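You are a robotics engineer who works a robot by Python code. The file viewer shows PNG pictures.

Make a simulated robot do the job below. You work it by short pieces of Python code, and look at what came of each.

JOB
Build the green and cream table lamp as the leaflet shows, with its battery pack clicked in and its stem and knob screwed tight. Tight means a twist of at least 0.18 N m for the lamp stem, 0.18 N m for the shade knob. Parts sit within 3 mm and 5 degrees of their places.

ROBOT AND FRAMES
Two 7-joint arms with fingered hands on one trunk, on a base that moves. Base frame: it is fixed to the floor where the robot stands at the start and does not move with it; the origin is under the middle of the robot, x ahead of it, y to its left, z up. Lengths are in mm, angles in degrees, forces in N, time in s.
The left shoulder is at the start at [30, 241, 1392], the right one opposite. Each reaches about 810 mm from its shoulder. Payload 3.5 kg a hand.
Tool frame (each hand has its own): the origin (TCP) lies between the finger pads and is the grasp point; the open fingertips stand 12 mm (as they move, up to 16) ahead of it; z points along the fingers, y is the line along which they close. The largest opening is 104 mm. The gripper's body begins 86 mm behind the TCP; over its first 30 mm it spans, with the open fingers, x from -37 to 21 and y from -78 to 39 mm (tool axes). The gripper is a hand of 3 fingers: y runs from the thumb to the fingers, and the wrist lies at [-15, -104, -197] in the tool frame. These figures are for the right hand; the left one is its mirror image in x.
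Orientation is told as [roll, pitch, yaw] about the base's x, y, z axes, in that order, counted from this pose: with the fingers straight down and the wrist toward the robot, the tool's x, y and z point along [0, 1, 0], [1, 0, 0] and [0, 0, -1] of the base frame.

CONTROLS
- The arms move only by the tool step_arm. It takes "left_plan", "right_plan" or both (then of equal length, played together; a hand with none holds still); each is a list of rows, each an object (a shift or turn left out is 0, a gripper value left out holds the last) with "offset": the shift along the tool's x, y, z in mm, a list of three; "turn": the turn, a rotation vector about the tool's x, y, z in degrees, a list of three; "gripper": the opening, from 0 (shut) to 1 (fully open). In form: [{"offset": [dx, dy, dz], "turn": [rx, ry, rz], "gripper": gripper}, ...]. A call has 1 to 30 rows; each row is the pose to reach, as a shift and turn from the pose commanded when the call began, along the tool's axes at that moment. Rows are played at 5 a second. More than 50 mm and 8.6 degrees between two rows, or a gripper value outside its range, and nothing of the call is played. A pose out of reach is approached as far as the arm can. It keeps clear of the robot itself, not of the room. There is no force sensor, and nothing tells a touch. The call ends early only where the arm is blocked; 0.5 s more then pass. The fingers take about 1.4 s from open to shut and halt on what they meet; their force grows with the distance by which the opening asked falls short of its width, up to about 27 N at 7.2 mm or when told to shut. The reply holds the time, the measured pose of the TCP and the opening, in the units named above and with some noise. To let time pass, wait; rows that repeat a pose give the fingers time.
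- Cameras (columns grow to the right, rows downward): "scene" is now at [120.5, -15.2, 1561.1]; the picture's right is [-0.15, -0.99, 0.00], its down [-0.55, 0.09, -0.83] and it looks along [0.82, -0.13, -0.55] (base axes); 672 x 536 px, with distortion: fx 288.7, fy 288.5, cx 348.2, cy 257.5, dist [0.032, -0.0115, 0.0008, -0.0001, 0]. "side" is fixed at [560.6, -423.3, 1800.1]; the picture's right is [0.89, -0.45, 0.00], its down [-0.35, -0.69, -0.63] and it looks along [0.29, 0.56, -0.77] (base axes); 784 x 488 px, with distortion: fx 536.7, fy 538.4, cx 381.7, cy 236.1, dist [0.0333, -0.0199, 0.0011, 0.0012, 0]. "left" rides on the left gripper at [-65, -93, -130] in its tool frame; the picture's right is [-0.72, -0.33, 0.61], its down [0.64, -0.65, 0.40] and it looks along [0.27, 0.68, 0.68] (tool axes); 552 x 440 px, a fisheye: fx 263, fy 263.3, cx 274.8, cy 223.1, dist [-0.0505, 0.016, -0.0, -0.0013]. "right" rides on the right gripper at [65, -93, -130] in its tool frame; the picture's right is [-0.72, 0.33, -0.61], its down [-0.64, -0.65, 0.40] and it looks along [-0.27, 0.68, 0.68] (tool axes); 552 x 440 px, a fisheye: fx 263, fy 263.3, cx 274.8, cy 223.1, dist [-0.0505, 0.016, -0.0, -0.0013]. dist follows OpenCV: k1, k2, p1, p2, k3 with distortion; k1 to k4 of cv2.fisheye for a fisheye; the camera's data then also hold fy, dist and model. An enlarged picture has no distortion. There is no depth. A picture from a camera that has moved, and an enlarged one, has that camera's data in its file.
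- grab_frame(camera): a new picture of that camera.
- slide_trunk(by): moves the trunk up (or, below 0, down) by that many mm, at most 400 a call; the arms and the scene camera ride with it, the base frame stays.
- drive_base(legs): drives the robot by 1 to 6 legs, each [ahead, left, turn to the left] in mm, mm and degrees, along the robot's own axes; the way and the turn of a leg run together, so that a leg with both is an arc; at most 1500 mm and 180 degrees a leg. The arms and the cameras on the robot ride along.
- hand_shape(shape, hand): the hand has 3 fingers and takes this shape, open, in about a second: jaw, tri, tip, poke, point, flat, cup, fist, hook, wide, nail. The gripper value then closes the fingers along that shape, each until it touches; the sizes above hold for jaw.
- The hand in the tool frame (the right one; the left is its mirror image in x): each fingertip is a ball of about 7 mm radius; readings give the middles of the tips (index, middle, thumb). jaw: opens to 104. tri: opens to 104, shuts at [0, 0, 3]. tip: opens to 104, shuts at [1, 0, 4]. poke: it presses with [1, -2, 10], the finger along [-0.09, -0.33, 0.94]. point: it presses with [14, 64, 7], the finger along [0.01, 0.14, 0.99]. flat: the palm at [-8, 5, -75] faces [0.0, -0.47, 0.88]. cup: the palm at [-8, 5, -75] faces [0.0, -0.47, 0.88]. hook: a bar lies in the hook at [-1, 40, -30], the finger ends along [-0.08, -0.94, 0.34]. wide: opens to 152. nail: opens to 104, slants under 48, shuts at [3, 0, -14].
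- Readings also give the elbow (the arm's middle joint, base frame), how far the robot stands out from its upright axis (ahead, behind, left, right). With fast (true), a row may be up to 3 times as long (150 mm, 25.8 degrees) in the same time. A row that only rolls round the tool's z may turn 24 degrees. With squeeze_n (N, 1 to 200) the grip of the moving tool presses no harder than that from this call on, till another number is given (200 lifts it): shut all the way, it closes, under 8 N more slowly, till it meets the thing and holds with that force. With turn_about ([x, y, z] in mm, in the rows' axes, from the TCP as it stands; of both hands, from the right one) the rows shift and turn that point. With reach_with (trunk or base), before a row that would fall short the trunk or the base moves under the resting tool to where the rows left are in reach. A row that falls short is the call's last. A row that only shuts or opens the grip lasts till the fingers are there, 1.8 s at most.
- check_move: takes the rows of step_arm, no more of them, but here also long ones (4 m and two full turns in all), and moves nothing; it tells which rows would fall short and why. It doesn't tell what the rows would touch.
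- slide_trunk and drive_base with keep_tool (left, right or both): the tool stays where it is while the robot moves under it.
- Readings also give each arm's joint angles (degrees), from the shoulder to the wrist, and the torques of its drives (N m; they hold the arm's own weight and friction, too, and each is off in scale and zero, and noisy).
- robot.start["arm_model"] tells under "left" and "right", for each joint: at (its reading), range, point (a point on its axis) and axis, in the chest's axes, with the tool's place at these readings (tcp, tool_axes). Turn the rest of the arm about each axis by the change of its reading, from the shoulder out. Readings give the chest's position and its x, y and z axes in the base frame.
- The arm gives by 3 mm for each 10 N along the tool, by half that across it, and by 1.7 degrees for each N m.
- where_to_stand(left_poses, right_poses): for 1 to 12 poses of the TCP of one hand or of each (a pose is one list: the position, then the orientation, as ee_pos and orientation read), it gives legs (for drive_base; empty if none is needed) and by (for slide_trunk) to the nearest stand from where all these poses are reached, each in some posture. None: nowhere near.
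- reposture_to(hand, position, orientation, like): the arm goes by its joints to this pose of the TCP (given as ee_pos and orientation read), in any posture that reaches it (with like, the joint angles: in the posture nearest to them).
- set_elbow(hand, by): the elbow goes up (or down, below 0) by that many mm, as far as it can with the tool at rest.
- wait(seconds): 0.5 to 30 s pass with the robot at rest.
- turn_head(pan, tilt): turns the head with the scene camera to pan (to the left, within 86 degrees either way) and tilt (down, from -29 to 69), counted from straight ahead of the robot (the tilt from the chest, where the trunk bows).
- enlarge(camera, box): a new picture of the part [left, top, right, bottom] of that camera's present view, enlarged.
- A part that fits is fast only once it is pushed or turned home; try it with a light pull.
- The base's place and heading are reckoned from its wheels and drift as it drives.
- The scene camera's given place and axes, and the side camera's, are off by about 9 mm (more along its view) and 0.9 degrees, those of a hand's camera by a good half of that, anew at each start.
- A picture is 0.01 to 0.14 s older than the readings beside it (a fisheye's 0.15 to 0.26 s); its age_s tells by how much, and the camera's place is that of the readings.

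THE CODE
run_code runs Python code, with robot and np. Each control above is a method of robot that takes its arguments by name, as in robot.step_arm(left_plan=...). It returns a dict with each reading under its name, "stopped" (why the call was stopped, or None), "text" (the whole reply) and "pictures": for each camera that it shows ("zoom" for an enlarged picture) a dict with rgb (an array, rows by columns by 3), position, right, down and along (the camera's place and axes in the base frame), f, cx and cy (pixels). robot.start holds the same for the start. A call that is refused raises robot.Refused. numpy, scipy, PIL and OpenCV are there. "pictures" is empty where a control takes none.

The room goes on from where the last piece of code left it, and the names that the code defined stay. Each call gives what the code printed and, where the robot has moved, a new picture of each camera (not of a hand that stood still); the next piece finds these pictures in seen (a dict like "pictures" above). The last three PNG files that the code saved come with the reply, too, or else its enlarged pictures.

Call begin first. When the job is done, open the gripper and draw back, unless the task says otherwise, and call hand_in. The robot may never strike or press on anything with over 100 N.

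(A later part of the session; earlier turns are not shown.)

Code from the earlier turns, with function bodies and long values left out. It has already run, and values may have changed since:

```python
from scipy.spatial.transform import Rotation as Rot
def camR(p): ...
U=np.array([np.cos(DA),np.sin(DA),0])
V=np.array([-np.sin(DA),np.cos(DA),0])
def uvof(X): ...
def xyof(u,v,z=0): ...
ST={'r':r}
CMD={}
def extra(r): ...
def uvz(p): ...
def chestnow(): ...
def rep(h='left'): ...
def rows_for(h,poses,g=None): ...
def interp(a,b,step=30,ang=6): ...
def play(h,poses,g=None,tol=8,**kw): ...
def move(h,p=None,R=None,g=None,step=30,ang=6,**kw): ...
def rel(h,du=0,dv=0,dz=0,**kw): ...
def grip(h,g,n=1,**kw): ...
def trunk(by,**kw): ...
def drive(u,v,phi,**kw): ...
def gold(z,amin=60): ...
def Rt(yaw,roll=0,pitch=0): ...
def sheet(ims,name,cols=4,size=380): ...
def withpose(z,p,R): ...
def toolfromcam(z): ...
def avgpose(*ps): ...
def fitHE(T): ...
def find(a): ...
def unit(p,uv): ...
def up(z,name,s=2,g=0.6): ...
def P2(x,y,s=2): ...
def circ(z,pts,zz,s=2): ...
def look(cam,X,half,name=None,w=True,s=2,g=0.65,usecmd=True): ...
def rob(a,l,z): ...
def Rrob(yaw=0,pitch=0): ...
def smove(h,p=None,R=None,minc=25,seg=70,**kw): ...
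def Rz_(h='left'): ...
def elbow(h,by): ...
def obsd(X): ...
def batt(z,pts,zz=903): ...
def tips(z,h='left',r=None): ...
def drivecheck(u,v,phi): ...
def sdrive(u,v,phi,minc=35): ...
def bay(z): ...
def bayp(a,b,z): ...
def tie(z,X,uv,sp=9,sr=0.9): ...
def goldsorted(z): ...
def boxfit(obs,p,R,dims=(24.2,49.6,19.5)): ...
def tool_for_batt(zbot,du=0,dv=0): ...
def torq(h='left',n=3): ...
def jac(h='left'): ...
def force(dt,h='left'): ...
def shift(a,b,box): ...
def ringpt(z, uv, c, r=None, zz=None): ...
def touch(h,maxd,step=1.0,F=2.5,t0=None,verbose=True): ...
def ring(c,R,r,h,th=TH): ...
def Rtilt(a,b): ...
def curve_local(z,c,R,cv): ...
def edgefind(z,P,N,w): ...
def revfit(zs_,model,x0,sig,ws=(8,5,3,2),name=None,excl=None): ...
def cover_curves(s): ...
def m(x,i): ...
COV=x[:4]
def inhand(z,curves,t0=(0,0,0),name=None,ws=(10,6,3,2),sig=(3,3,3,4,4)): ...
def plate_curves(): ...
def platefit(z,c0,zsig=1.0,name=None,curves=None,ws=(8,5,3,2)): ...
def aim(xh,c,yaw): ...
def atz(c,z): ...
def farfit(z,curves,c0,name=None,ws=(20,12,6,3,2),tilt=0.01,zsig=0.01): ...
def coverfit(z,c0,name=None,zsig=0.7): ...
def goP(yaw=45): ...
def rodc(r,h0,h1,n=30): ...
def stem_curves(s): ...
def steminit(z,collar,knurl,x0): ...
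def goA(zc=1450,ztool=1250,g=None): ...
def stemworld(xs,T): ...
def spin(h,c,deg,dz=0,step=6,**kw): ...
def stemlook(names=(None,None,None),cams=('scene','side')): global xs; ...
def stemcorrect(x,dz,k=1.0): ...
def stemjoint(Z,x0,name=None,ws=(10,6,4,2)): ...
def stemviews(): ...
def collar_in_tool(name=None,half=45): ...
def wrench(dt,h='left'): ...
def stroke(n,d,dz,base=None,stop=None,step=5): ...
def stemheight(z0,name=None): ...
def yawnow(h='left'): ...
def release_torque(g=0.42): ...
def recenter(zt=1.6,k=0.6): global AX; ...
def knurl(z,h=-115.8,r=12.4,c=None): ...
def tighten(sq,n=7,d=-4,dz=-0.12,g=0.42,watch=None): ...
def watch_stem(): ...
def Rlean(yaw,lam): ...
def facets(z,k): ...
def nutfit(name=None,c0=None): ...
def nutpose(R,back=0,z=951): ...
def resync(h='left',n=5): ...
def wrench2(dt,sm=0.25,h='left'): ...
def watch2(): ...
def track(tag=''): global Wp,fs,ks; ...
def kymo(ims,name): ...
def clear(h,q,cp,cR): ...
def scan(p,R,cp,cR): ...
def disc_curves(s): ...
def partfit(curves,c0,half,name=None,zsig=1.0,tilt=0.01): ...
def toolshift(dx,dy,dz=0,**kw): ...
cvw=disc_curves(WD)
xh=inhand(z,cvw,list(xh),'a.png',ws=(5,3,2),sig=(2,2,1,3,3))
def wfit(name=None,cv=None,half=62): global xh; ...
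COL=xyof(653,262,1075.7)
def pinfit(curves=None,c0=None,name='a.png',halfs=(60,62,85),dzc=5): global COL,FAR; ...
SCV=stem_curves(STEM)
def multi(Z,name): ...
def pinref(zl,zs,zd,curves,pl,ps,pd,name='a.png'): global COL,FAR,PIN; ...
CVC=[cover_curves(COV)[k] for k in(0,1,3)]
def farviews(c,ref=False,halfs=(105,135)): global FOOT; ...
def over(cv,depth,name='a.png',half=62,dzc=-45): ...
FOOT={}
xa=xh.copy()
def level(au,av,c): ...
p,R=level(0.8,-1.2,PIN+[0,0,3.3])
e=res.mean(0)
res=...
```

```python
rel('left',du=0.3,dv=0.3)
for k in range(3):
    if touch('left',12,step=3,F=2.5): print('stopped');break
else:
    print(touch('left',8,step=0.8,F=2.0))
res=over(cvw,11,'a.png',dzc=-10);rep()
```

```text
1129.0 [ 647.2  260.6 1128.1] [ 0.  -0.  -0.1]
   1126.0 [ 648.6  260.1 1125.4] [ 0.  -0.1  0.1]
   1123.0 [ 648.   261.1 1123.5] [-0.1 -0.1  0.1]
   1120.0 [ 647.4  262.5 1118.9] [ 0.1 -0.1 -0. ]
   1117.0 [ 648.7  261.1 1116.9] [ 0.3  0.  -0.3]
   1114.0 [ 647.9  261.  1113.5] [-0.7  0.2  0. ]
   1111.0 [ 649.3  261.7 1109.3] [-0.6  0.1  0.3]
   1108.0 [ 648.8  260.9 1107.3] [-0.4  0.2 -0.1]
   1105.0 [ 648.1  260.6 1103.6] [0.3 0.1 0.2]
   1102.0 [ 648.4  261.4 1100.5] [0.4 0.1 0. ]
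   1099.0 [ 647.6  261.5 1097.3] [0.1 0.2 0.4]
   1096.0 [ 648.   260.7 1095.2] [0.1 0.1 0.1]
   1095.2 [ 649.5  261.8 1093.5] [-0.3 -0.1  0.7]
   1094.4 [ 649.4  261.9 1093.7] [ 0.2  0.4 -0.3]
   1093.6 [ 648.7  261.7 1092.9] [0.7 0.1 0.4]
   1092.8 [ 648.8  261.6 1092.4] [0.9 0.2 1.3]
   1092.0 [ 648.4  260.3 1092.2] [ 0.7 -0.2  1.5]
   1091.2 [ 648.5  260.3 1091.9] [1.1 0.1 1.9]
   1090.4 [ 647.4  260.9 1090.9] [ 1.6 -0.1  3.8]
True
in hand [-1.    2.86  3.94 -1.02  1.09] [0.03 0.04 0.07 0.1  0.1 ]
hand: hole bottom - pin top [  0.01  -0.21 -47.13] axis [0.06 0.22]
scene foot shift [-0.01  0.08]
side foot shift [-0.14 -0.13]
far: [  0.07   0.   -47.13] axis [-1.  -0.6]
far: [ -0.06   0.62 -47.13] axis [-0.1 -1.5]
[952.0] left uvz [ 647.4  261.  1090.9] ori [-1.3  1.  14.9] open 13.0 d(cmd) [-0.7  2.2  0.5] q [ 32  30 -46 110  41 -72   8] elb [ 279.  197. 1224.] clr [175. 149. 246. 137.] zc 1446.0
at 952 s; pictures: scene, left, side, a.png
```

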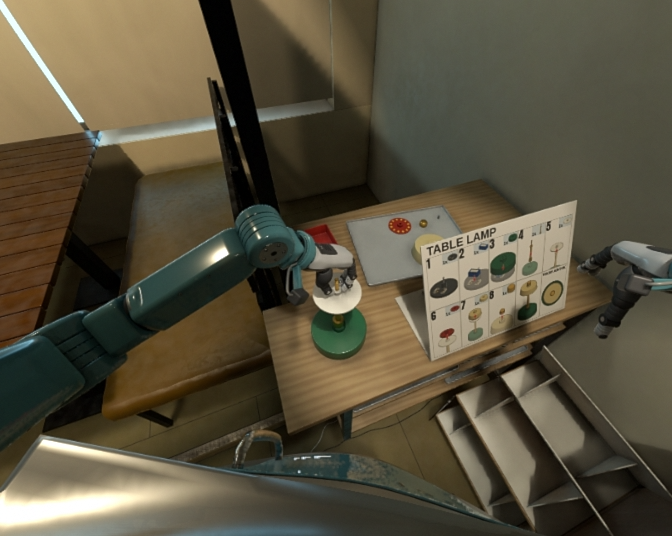

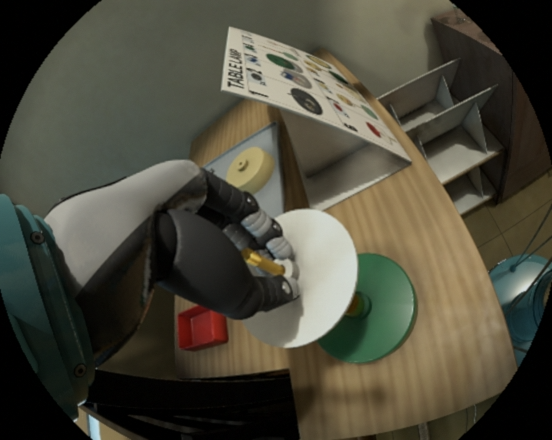

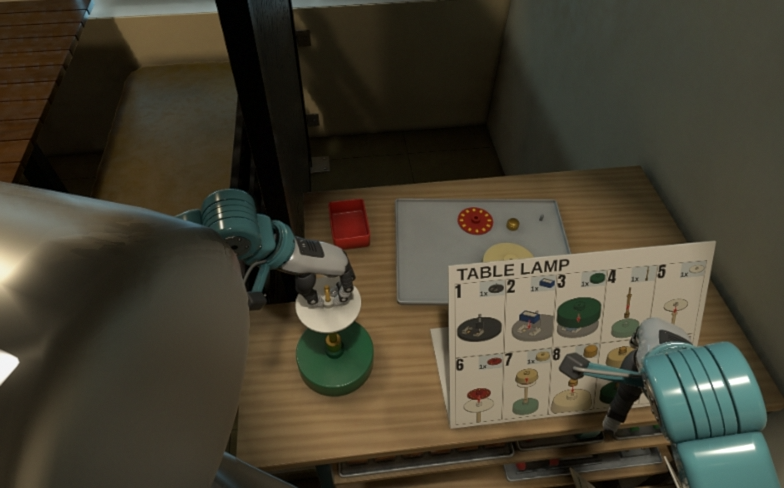

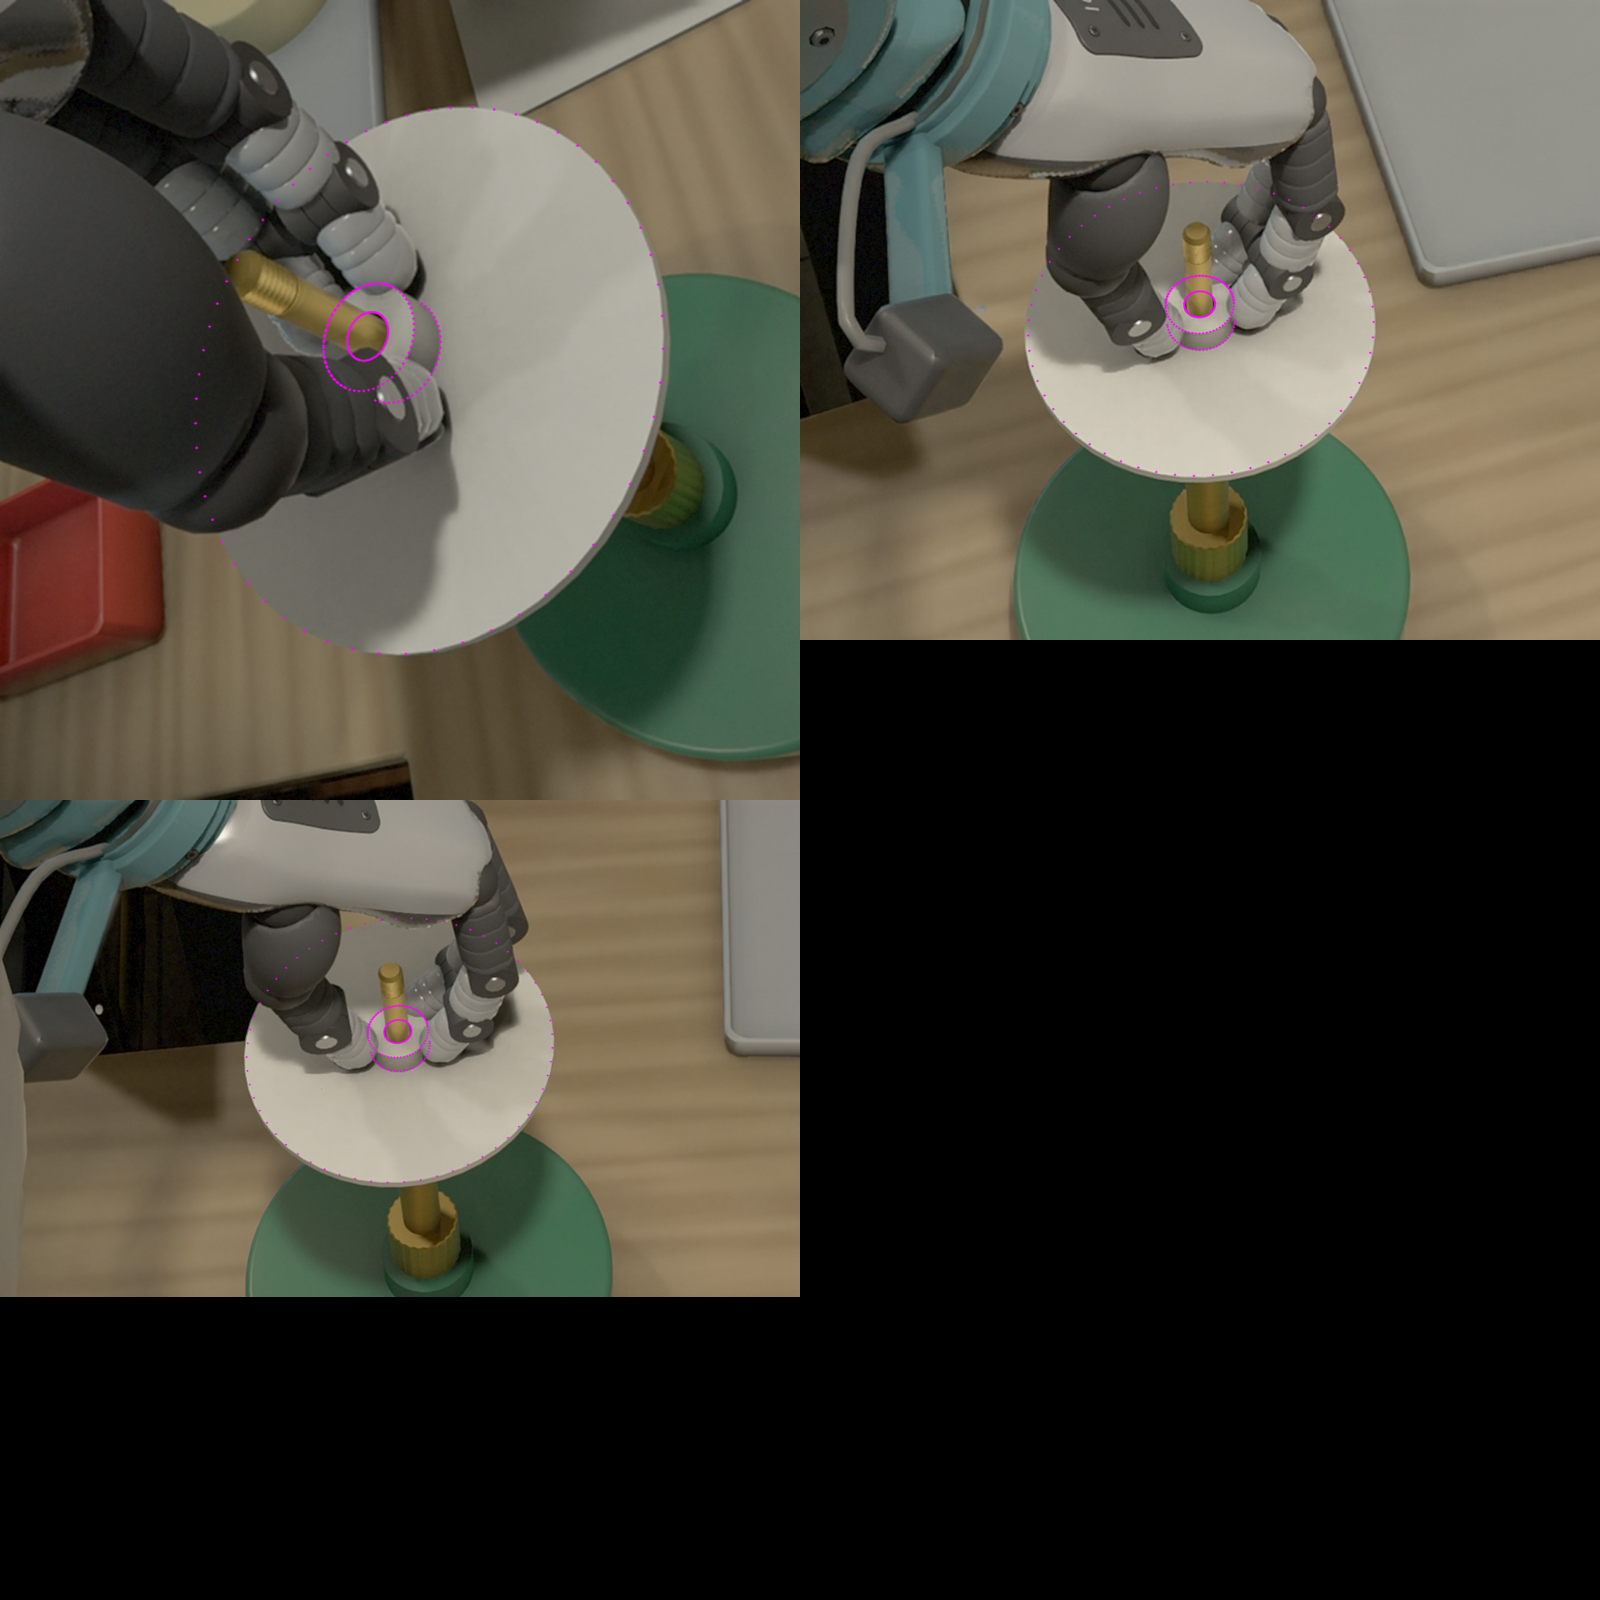

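```python
rel('left',dz=1.6);grip('left',0.36,1)
move('left',CMD['left'][0]+[0,0,12],step=6);move('left',atz(CMD['left'][0],1165),step=15)
z=look('left',atz(PIN,1085),70);x,sd=revfit([z],lambda x,i:(x[:3],Rtilt(x[3],x[4]),cvw[:2]+cvw[3:]),list(atz(PIN,1086.5))+[0,0],[2,2,1,2,2],(8,4,2),'a.png');print('white hub top',uvz(x[:3]),x[3:])
zs=look('scene',atz(PIN,1080)+FAR['scene'],70,w=False,name='b.png',s=1)
LAMPTOP=[1126,50]
goP(60)
smove('left',xyof(1020,520,1200),Rt(60));trunk(-90)
smove('left',xyof(1040,560,1000),Rt(62));rep()
r0=look('left',xyof(982,561,890),62)
smove('left',xyof(1005,575,955),Rt(62),g=0.6);rep()
r1=look('left',xyof(982,561,890),55,'c.png')
smove('left',xyof(965,562,945),Rt(62));rep()
r2=look('left',xyof(982,561,890),55)
```

```text
white hub top [ 650.6   260.89 1087.54] [-0.16 -0.04]
trunk [424.5, -315.3, 1449.4] None []
[961.5] left uvz [ 511.9  366.4 1250.4] ori [-0.1  0.2 59.7] open 37.7 d(cmd) [0.  1.3 0.4] q [  40   45  -26  125   42 -101   42] elb [ 218.  239. 1293.] clr [ 81. 336. 406. 306.] zc 1449.3  ["left joints allow a turn about the tool's z of: [210.0, -120.0]"]
base [ 614.77 -160.55] 45.3 None []
base [ 736.49 -147.25] 30.5 None []
base [ 732.27 -134.3 ] 18.1 None []
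[970.8] left uvz [ 990.9  490.9 1228.3] ori [-0.3 -0.1 60. ] open 37.7 d(cmd) [0. 0. 0.] q [ 19  65  -4 107  39 -90  54] elb [ 662.  379. 1335.] clr [ 74. 207. 385. 163.] zc 1448.8  
trunk [647.8, -391.5, 1358.6] None []
[974.2] left uvz [1029.7  537.8 1053.5] ori [ 0.1  0.1 61. ] open 37.7 d(cmd) [-0.1 -2.4 -1.7] q [ 24  50  -4  87  25 -80  42] elb [ 715.  349. 1184.] clr [132.  76. 208.  26.] zc 1358.5  ["left joints allow a turn about the tool's z of: [90.0, -90.0]"]
Traceback (most recent call last):
  File "code114", line 8, in <module>
    smove('left',xyof(1040,560,1000),Rt(62));rep()
    ~~~~~^^^^^^^^^^^^^^^^^^^^^^^^^^^^^^^^^^^
  File "code24", line 7, in smove
    rep(h);raise RuntimeError(f'not moved: ik {e:.1f} clearance {c.round()} at {uvz(pp)}')
           ^^^^^^^^^^^^^^^^^^^^^^^^^^^^^^^^^^^^^^^^^^^^^^^^^^^^^^^^^^^^^^^^^^^^^^^^^^^^^^^
RuntimeError: not moved: ik 0.1 clearance [153.  56. 155.  22.] at [1040.  560. 1000.]
at 974 s; pictures: scene, right, left, side, a.png, b.png
```

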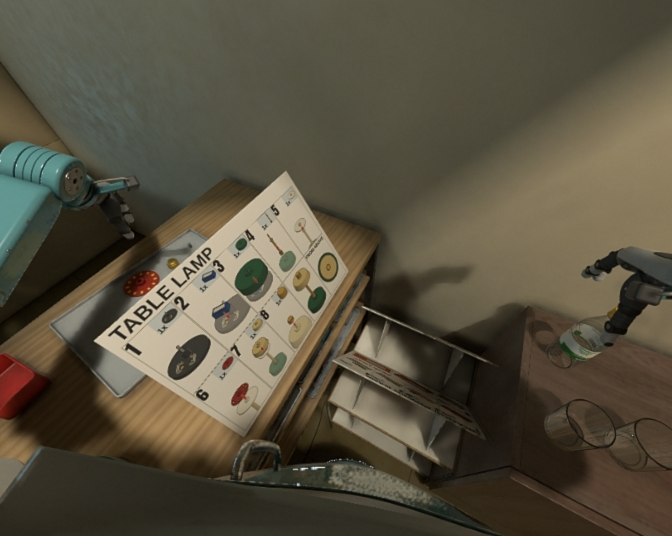

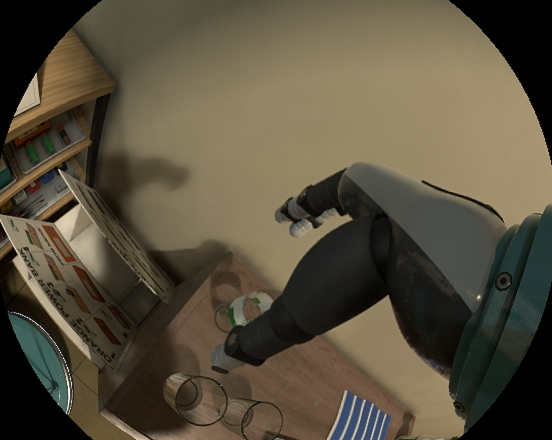

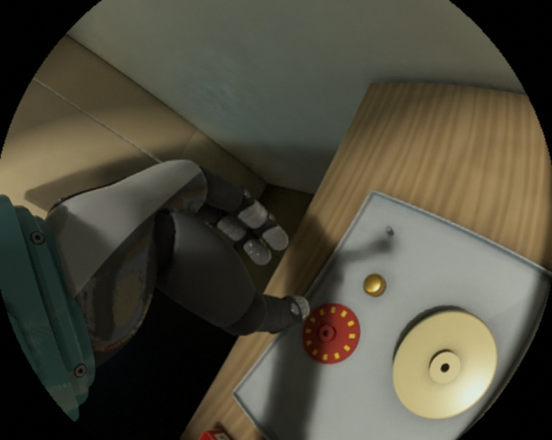

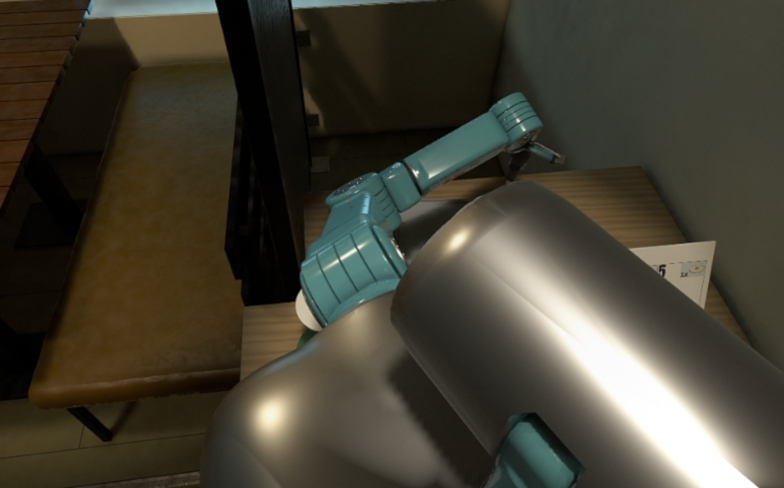

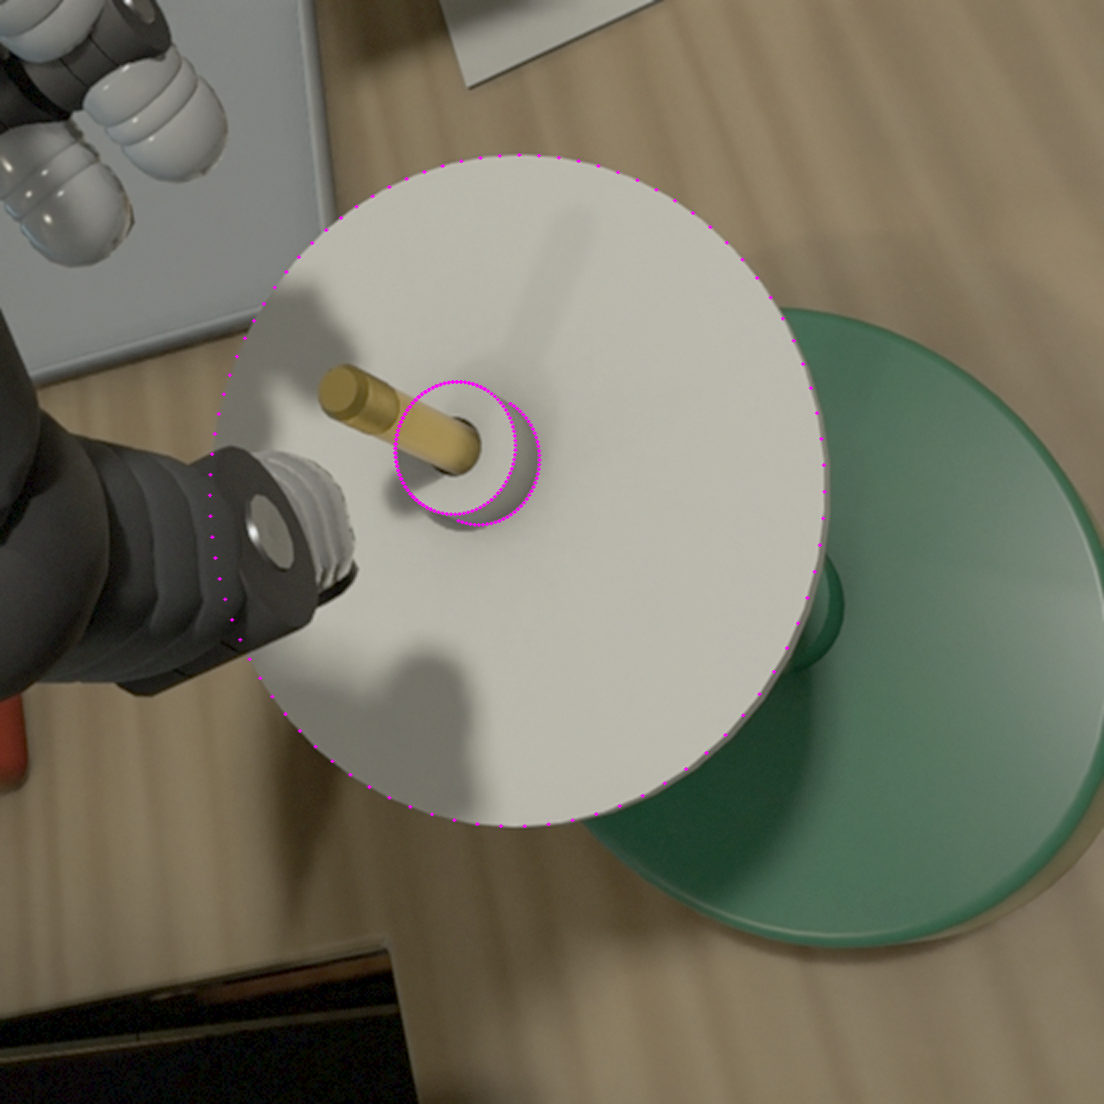

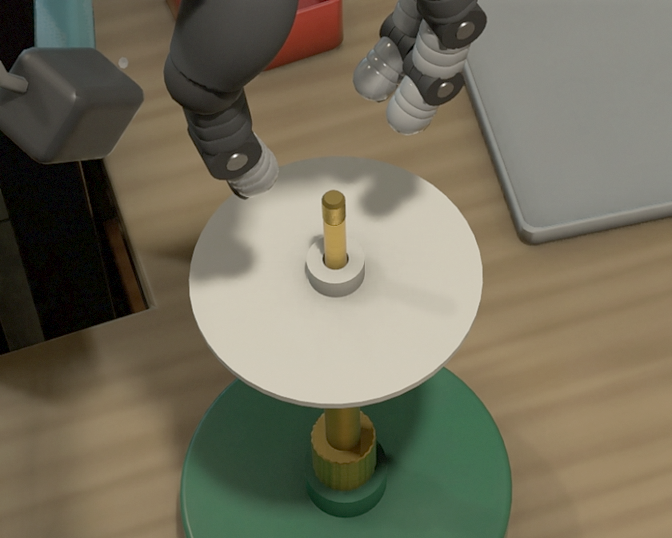

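```python
def pmove(p,R=None,seg=45,**kw):
    """guarded move at the tray; keeps the elbow up over the lamp"""
    R=CMD['left'][1] if R is None else R
    for pp,RR in interp(CMD['left'],(np.array(p,float),R),seg,15):
        c=clear('left',ST['r']['left_joint angles'],*chestnow())
        if c[3]<70 and c[0]>55: elbow('left',min(70,105-c[3]))
        smove('left',pp,RR,minc=30,**kw)
    rep()
elbow('left',80)
pmove(xyof(1040,560,1000),Rt(62))
r0=look('left',xyof(982,561,890),62)
pmove(xyof(1005,575,955),Rt(62),g=0.6)
r1=look('left',xyof(982,561,890),55,'a.png')
pmove(xyof(965,562,945),Rt(62))
r2=look('left',xyof(982,561,890),55,'b.png')
```

```text
[975.3] left uvz [1029.1  538.5 1054. ] ori [ 0.3 -0.2 60.8] open 37.7 d(cmd) [-0.7 -1.6 -1.2] q [ 35  67 -34  87  40 -69  59] elb [ 695.  388. 1260.] clr [ 92. 127. 209.  97.] zc 1358.4  
[977.2] left uvz [1040.3  559.9  998.8] ori [-0.2  0.3 61.8] open 37.7 d(cmd) [ 0.3 -0.1 -1.2] q [ 36  60 -36  74  36 -61  55] elb [ 719.  374. 1234.] clr [120. 102. 153.  75.] zc 1357.0  ["left joints allow a turn about the tool's z of: [70.0, -70.0]"]
[978.9] left uvz [1005.4  575.6  956. ] ori [-0.3  0.3 61.8] open 61.0 d(cmd) [0.4 0.6 1. ] q [ 29  61 -35  71  37 -52  56] elb [ 699.  378. 1226.] clr [104. 105. 109.  65.] zc 1357.1  ["left joints allow a turn about the tool's z of: [30.0, -70.0]"]
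[980.5] left uvz [1005.9  575.6  955.9] ori [-0.2  0.3 61.8] open 61.0 d(cmd) [0.9 0.6 0.9] q [ 46  68 -64  71  44 -46  66] elb [ 707.  389. 1265.] clr [101. 123. 111. 103.] zc 1357.9  
[981.4] left uvz [965.9 561.6 944.3] ori [-0.2  0.2 61.8] open 61.0 d(cmd) [ 0.9 -0.4 -0.7] q [ 39  74 -64  80  40 -43  75] elb [ 672.  396. 1278.] clr [ 72. 126. 101. 112.] zc 1358.0  ["left joints allow a turn about the tool's z of: [20.0, -90.0]"]
at 982 s; pictures: scene, left, side, a.png, b.png
```

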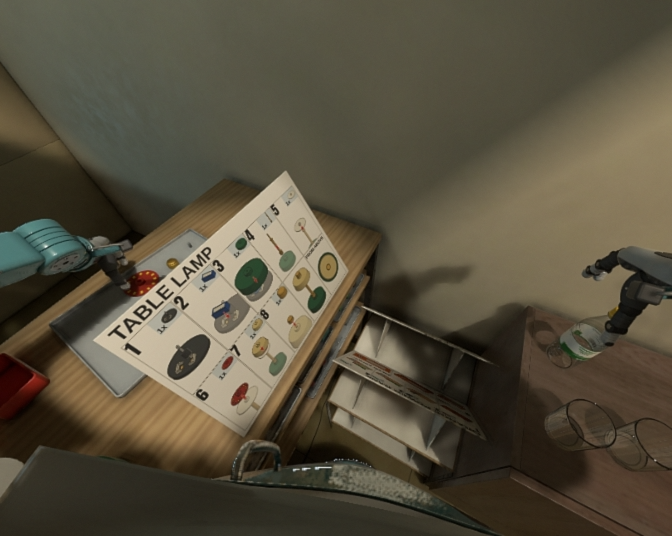

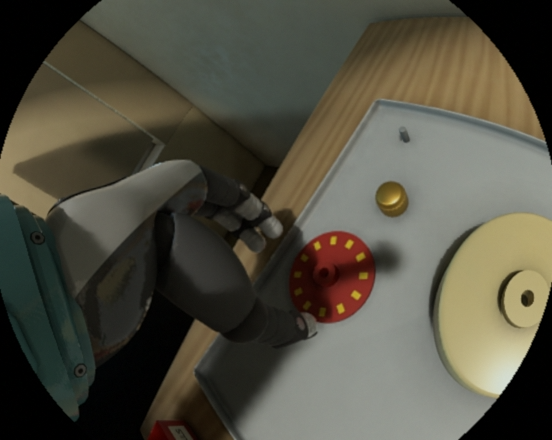

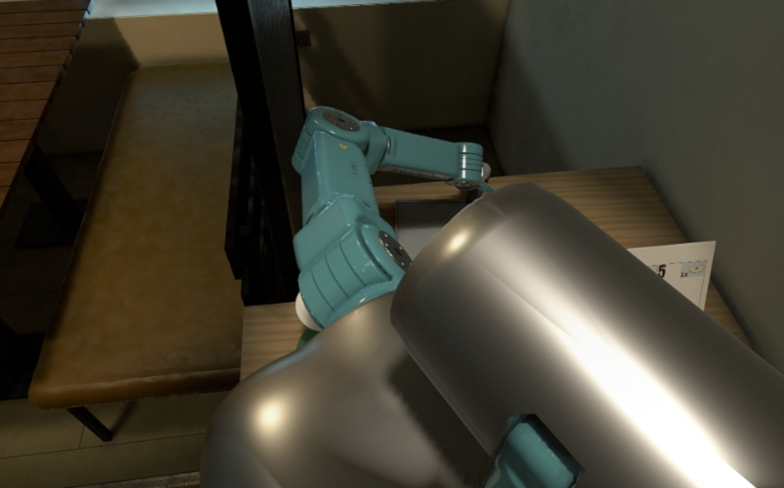

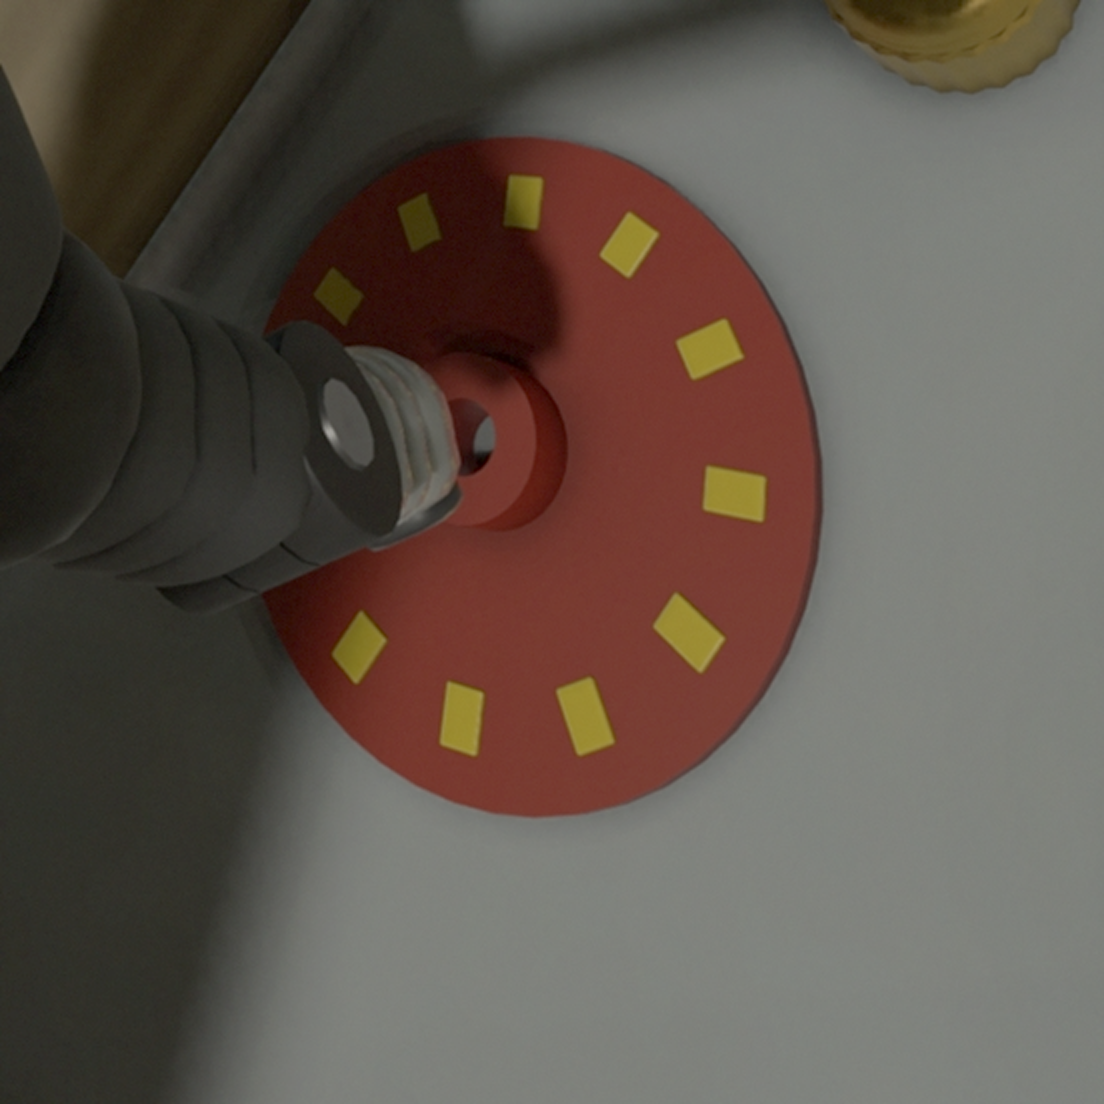

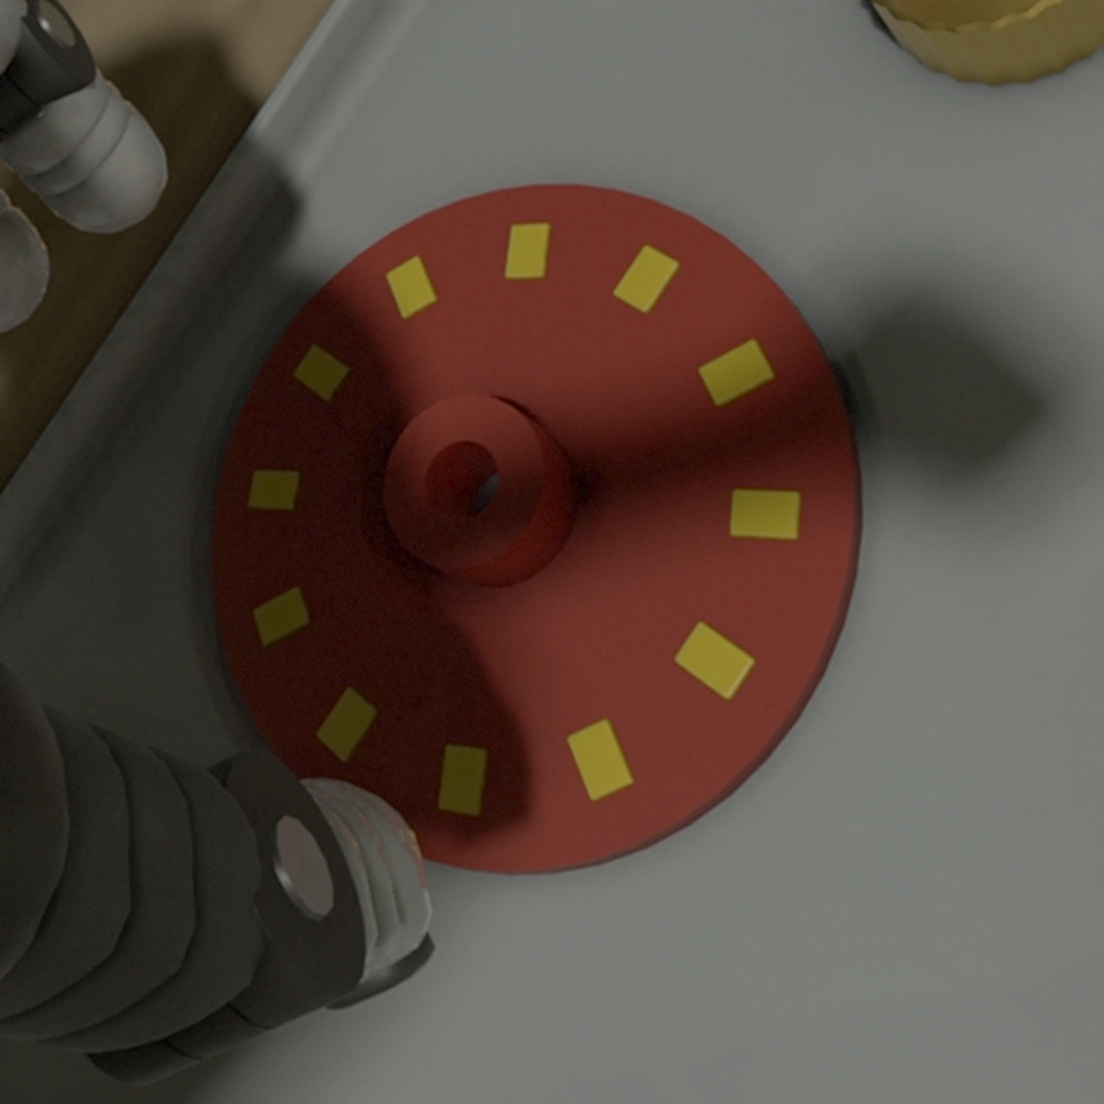

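```python
k0=look('left',xyof(1060,537,893),25,'b.png');h0=look('left',xyof(1015,414,910),80,w=False)
a=circ(r2,[(565,184),(760,265),(858,480),(780,738),(530,872),(300,790),(213,545),(320,290)],886);print(a)
def disc_curves(s):
    R_,th_,rh,hh=s
    return [[(R_,-hh),(R_,-hh-th_)],[(rh,0)],[(4.5,0)],[(rh,0),(rh,-hh)]]
x,sd=revfit([r0,r1,r2],lambda x,i:(x[:3]+(x[6+2*i]*U+x[7+2*i]*V),np.eye(3),disc_curves([x[3],2,x[4],x[5]])),list(xyof(*a[0],896))+[a[1]/2,10,10]+[0]*6,[3,3,1.5,3,1,2]+[0.5]*6,(12,6,3,2),'a.png')
print(uvz(x[:3]),x[3:],sd.round(2))
RC=x[:3].copy();RD=[x[3],2,x[4],x[5]];cvr=disc_curves(RD)
pmove(atz(RC,925),Rt(62),g=0.4,step=15);resync(n=4)
move('left',atz(RC,908),Rt(62),step=8)
c,t=partfit(cvr,RC,55,'c.png');rep()
```

```text
(array([981.14, 561.15]), np.float64(79.98), np.float64(0.19))
[981.41 561.66 894.74] [40.02  9.96  9.17 -0.52  0.03  0.62 -0.06 -0.1   0.04] [0.29 0.36 0.38 0.08 0.02 0.04 0.29 0.29 0.29 0.29 0.3  0.29]
[983.2] left uvz [982.4 561.9 924.4] ori [-0.2  0.3 61.8] open 45.5 d(cmd) [ 1.   0.2 -0.6] q [ 39  69 -64  74  39 -42  73] elb [ 690.  389. 1258.] clr [ 90. 114.  80.  96.] zc 1358.0  ["left joints allow a turn about the tool's z of: [20.0, -80.0]"]
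resync [ 0.72  0.26 -0.1 ] [-0.35  0.1  -0.2 ]
part [981.56 561.93 893.8 ] tilt [-0.  0.] in tool [ 0.64  0.03 13.77] unbiased [ 1.64  0.13 13.77]
[986.9] left uvz [982.1 561.5 907.8] ori [-0.  -0.3 61.9] open 42.1 d(cmd) [ 0.7 -0.2 -0.2] q [ 38  67 -64  71  36 -41  75] elb [ 694.  384. 1250.] clr [ 96. 108.  64.  88.] zc 1358.0
at 987 s; pictures: scene, left, side, b.png, a.png, c.png
```

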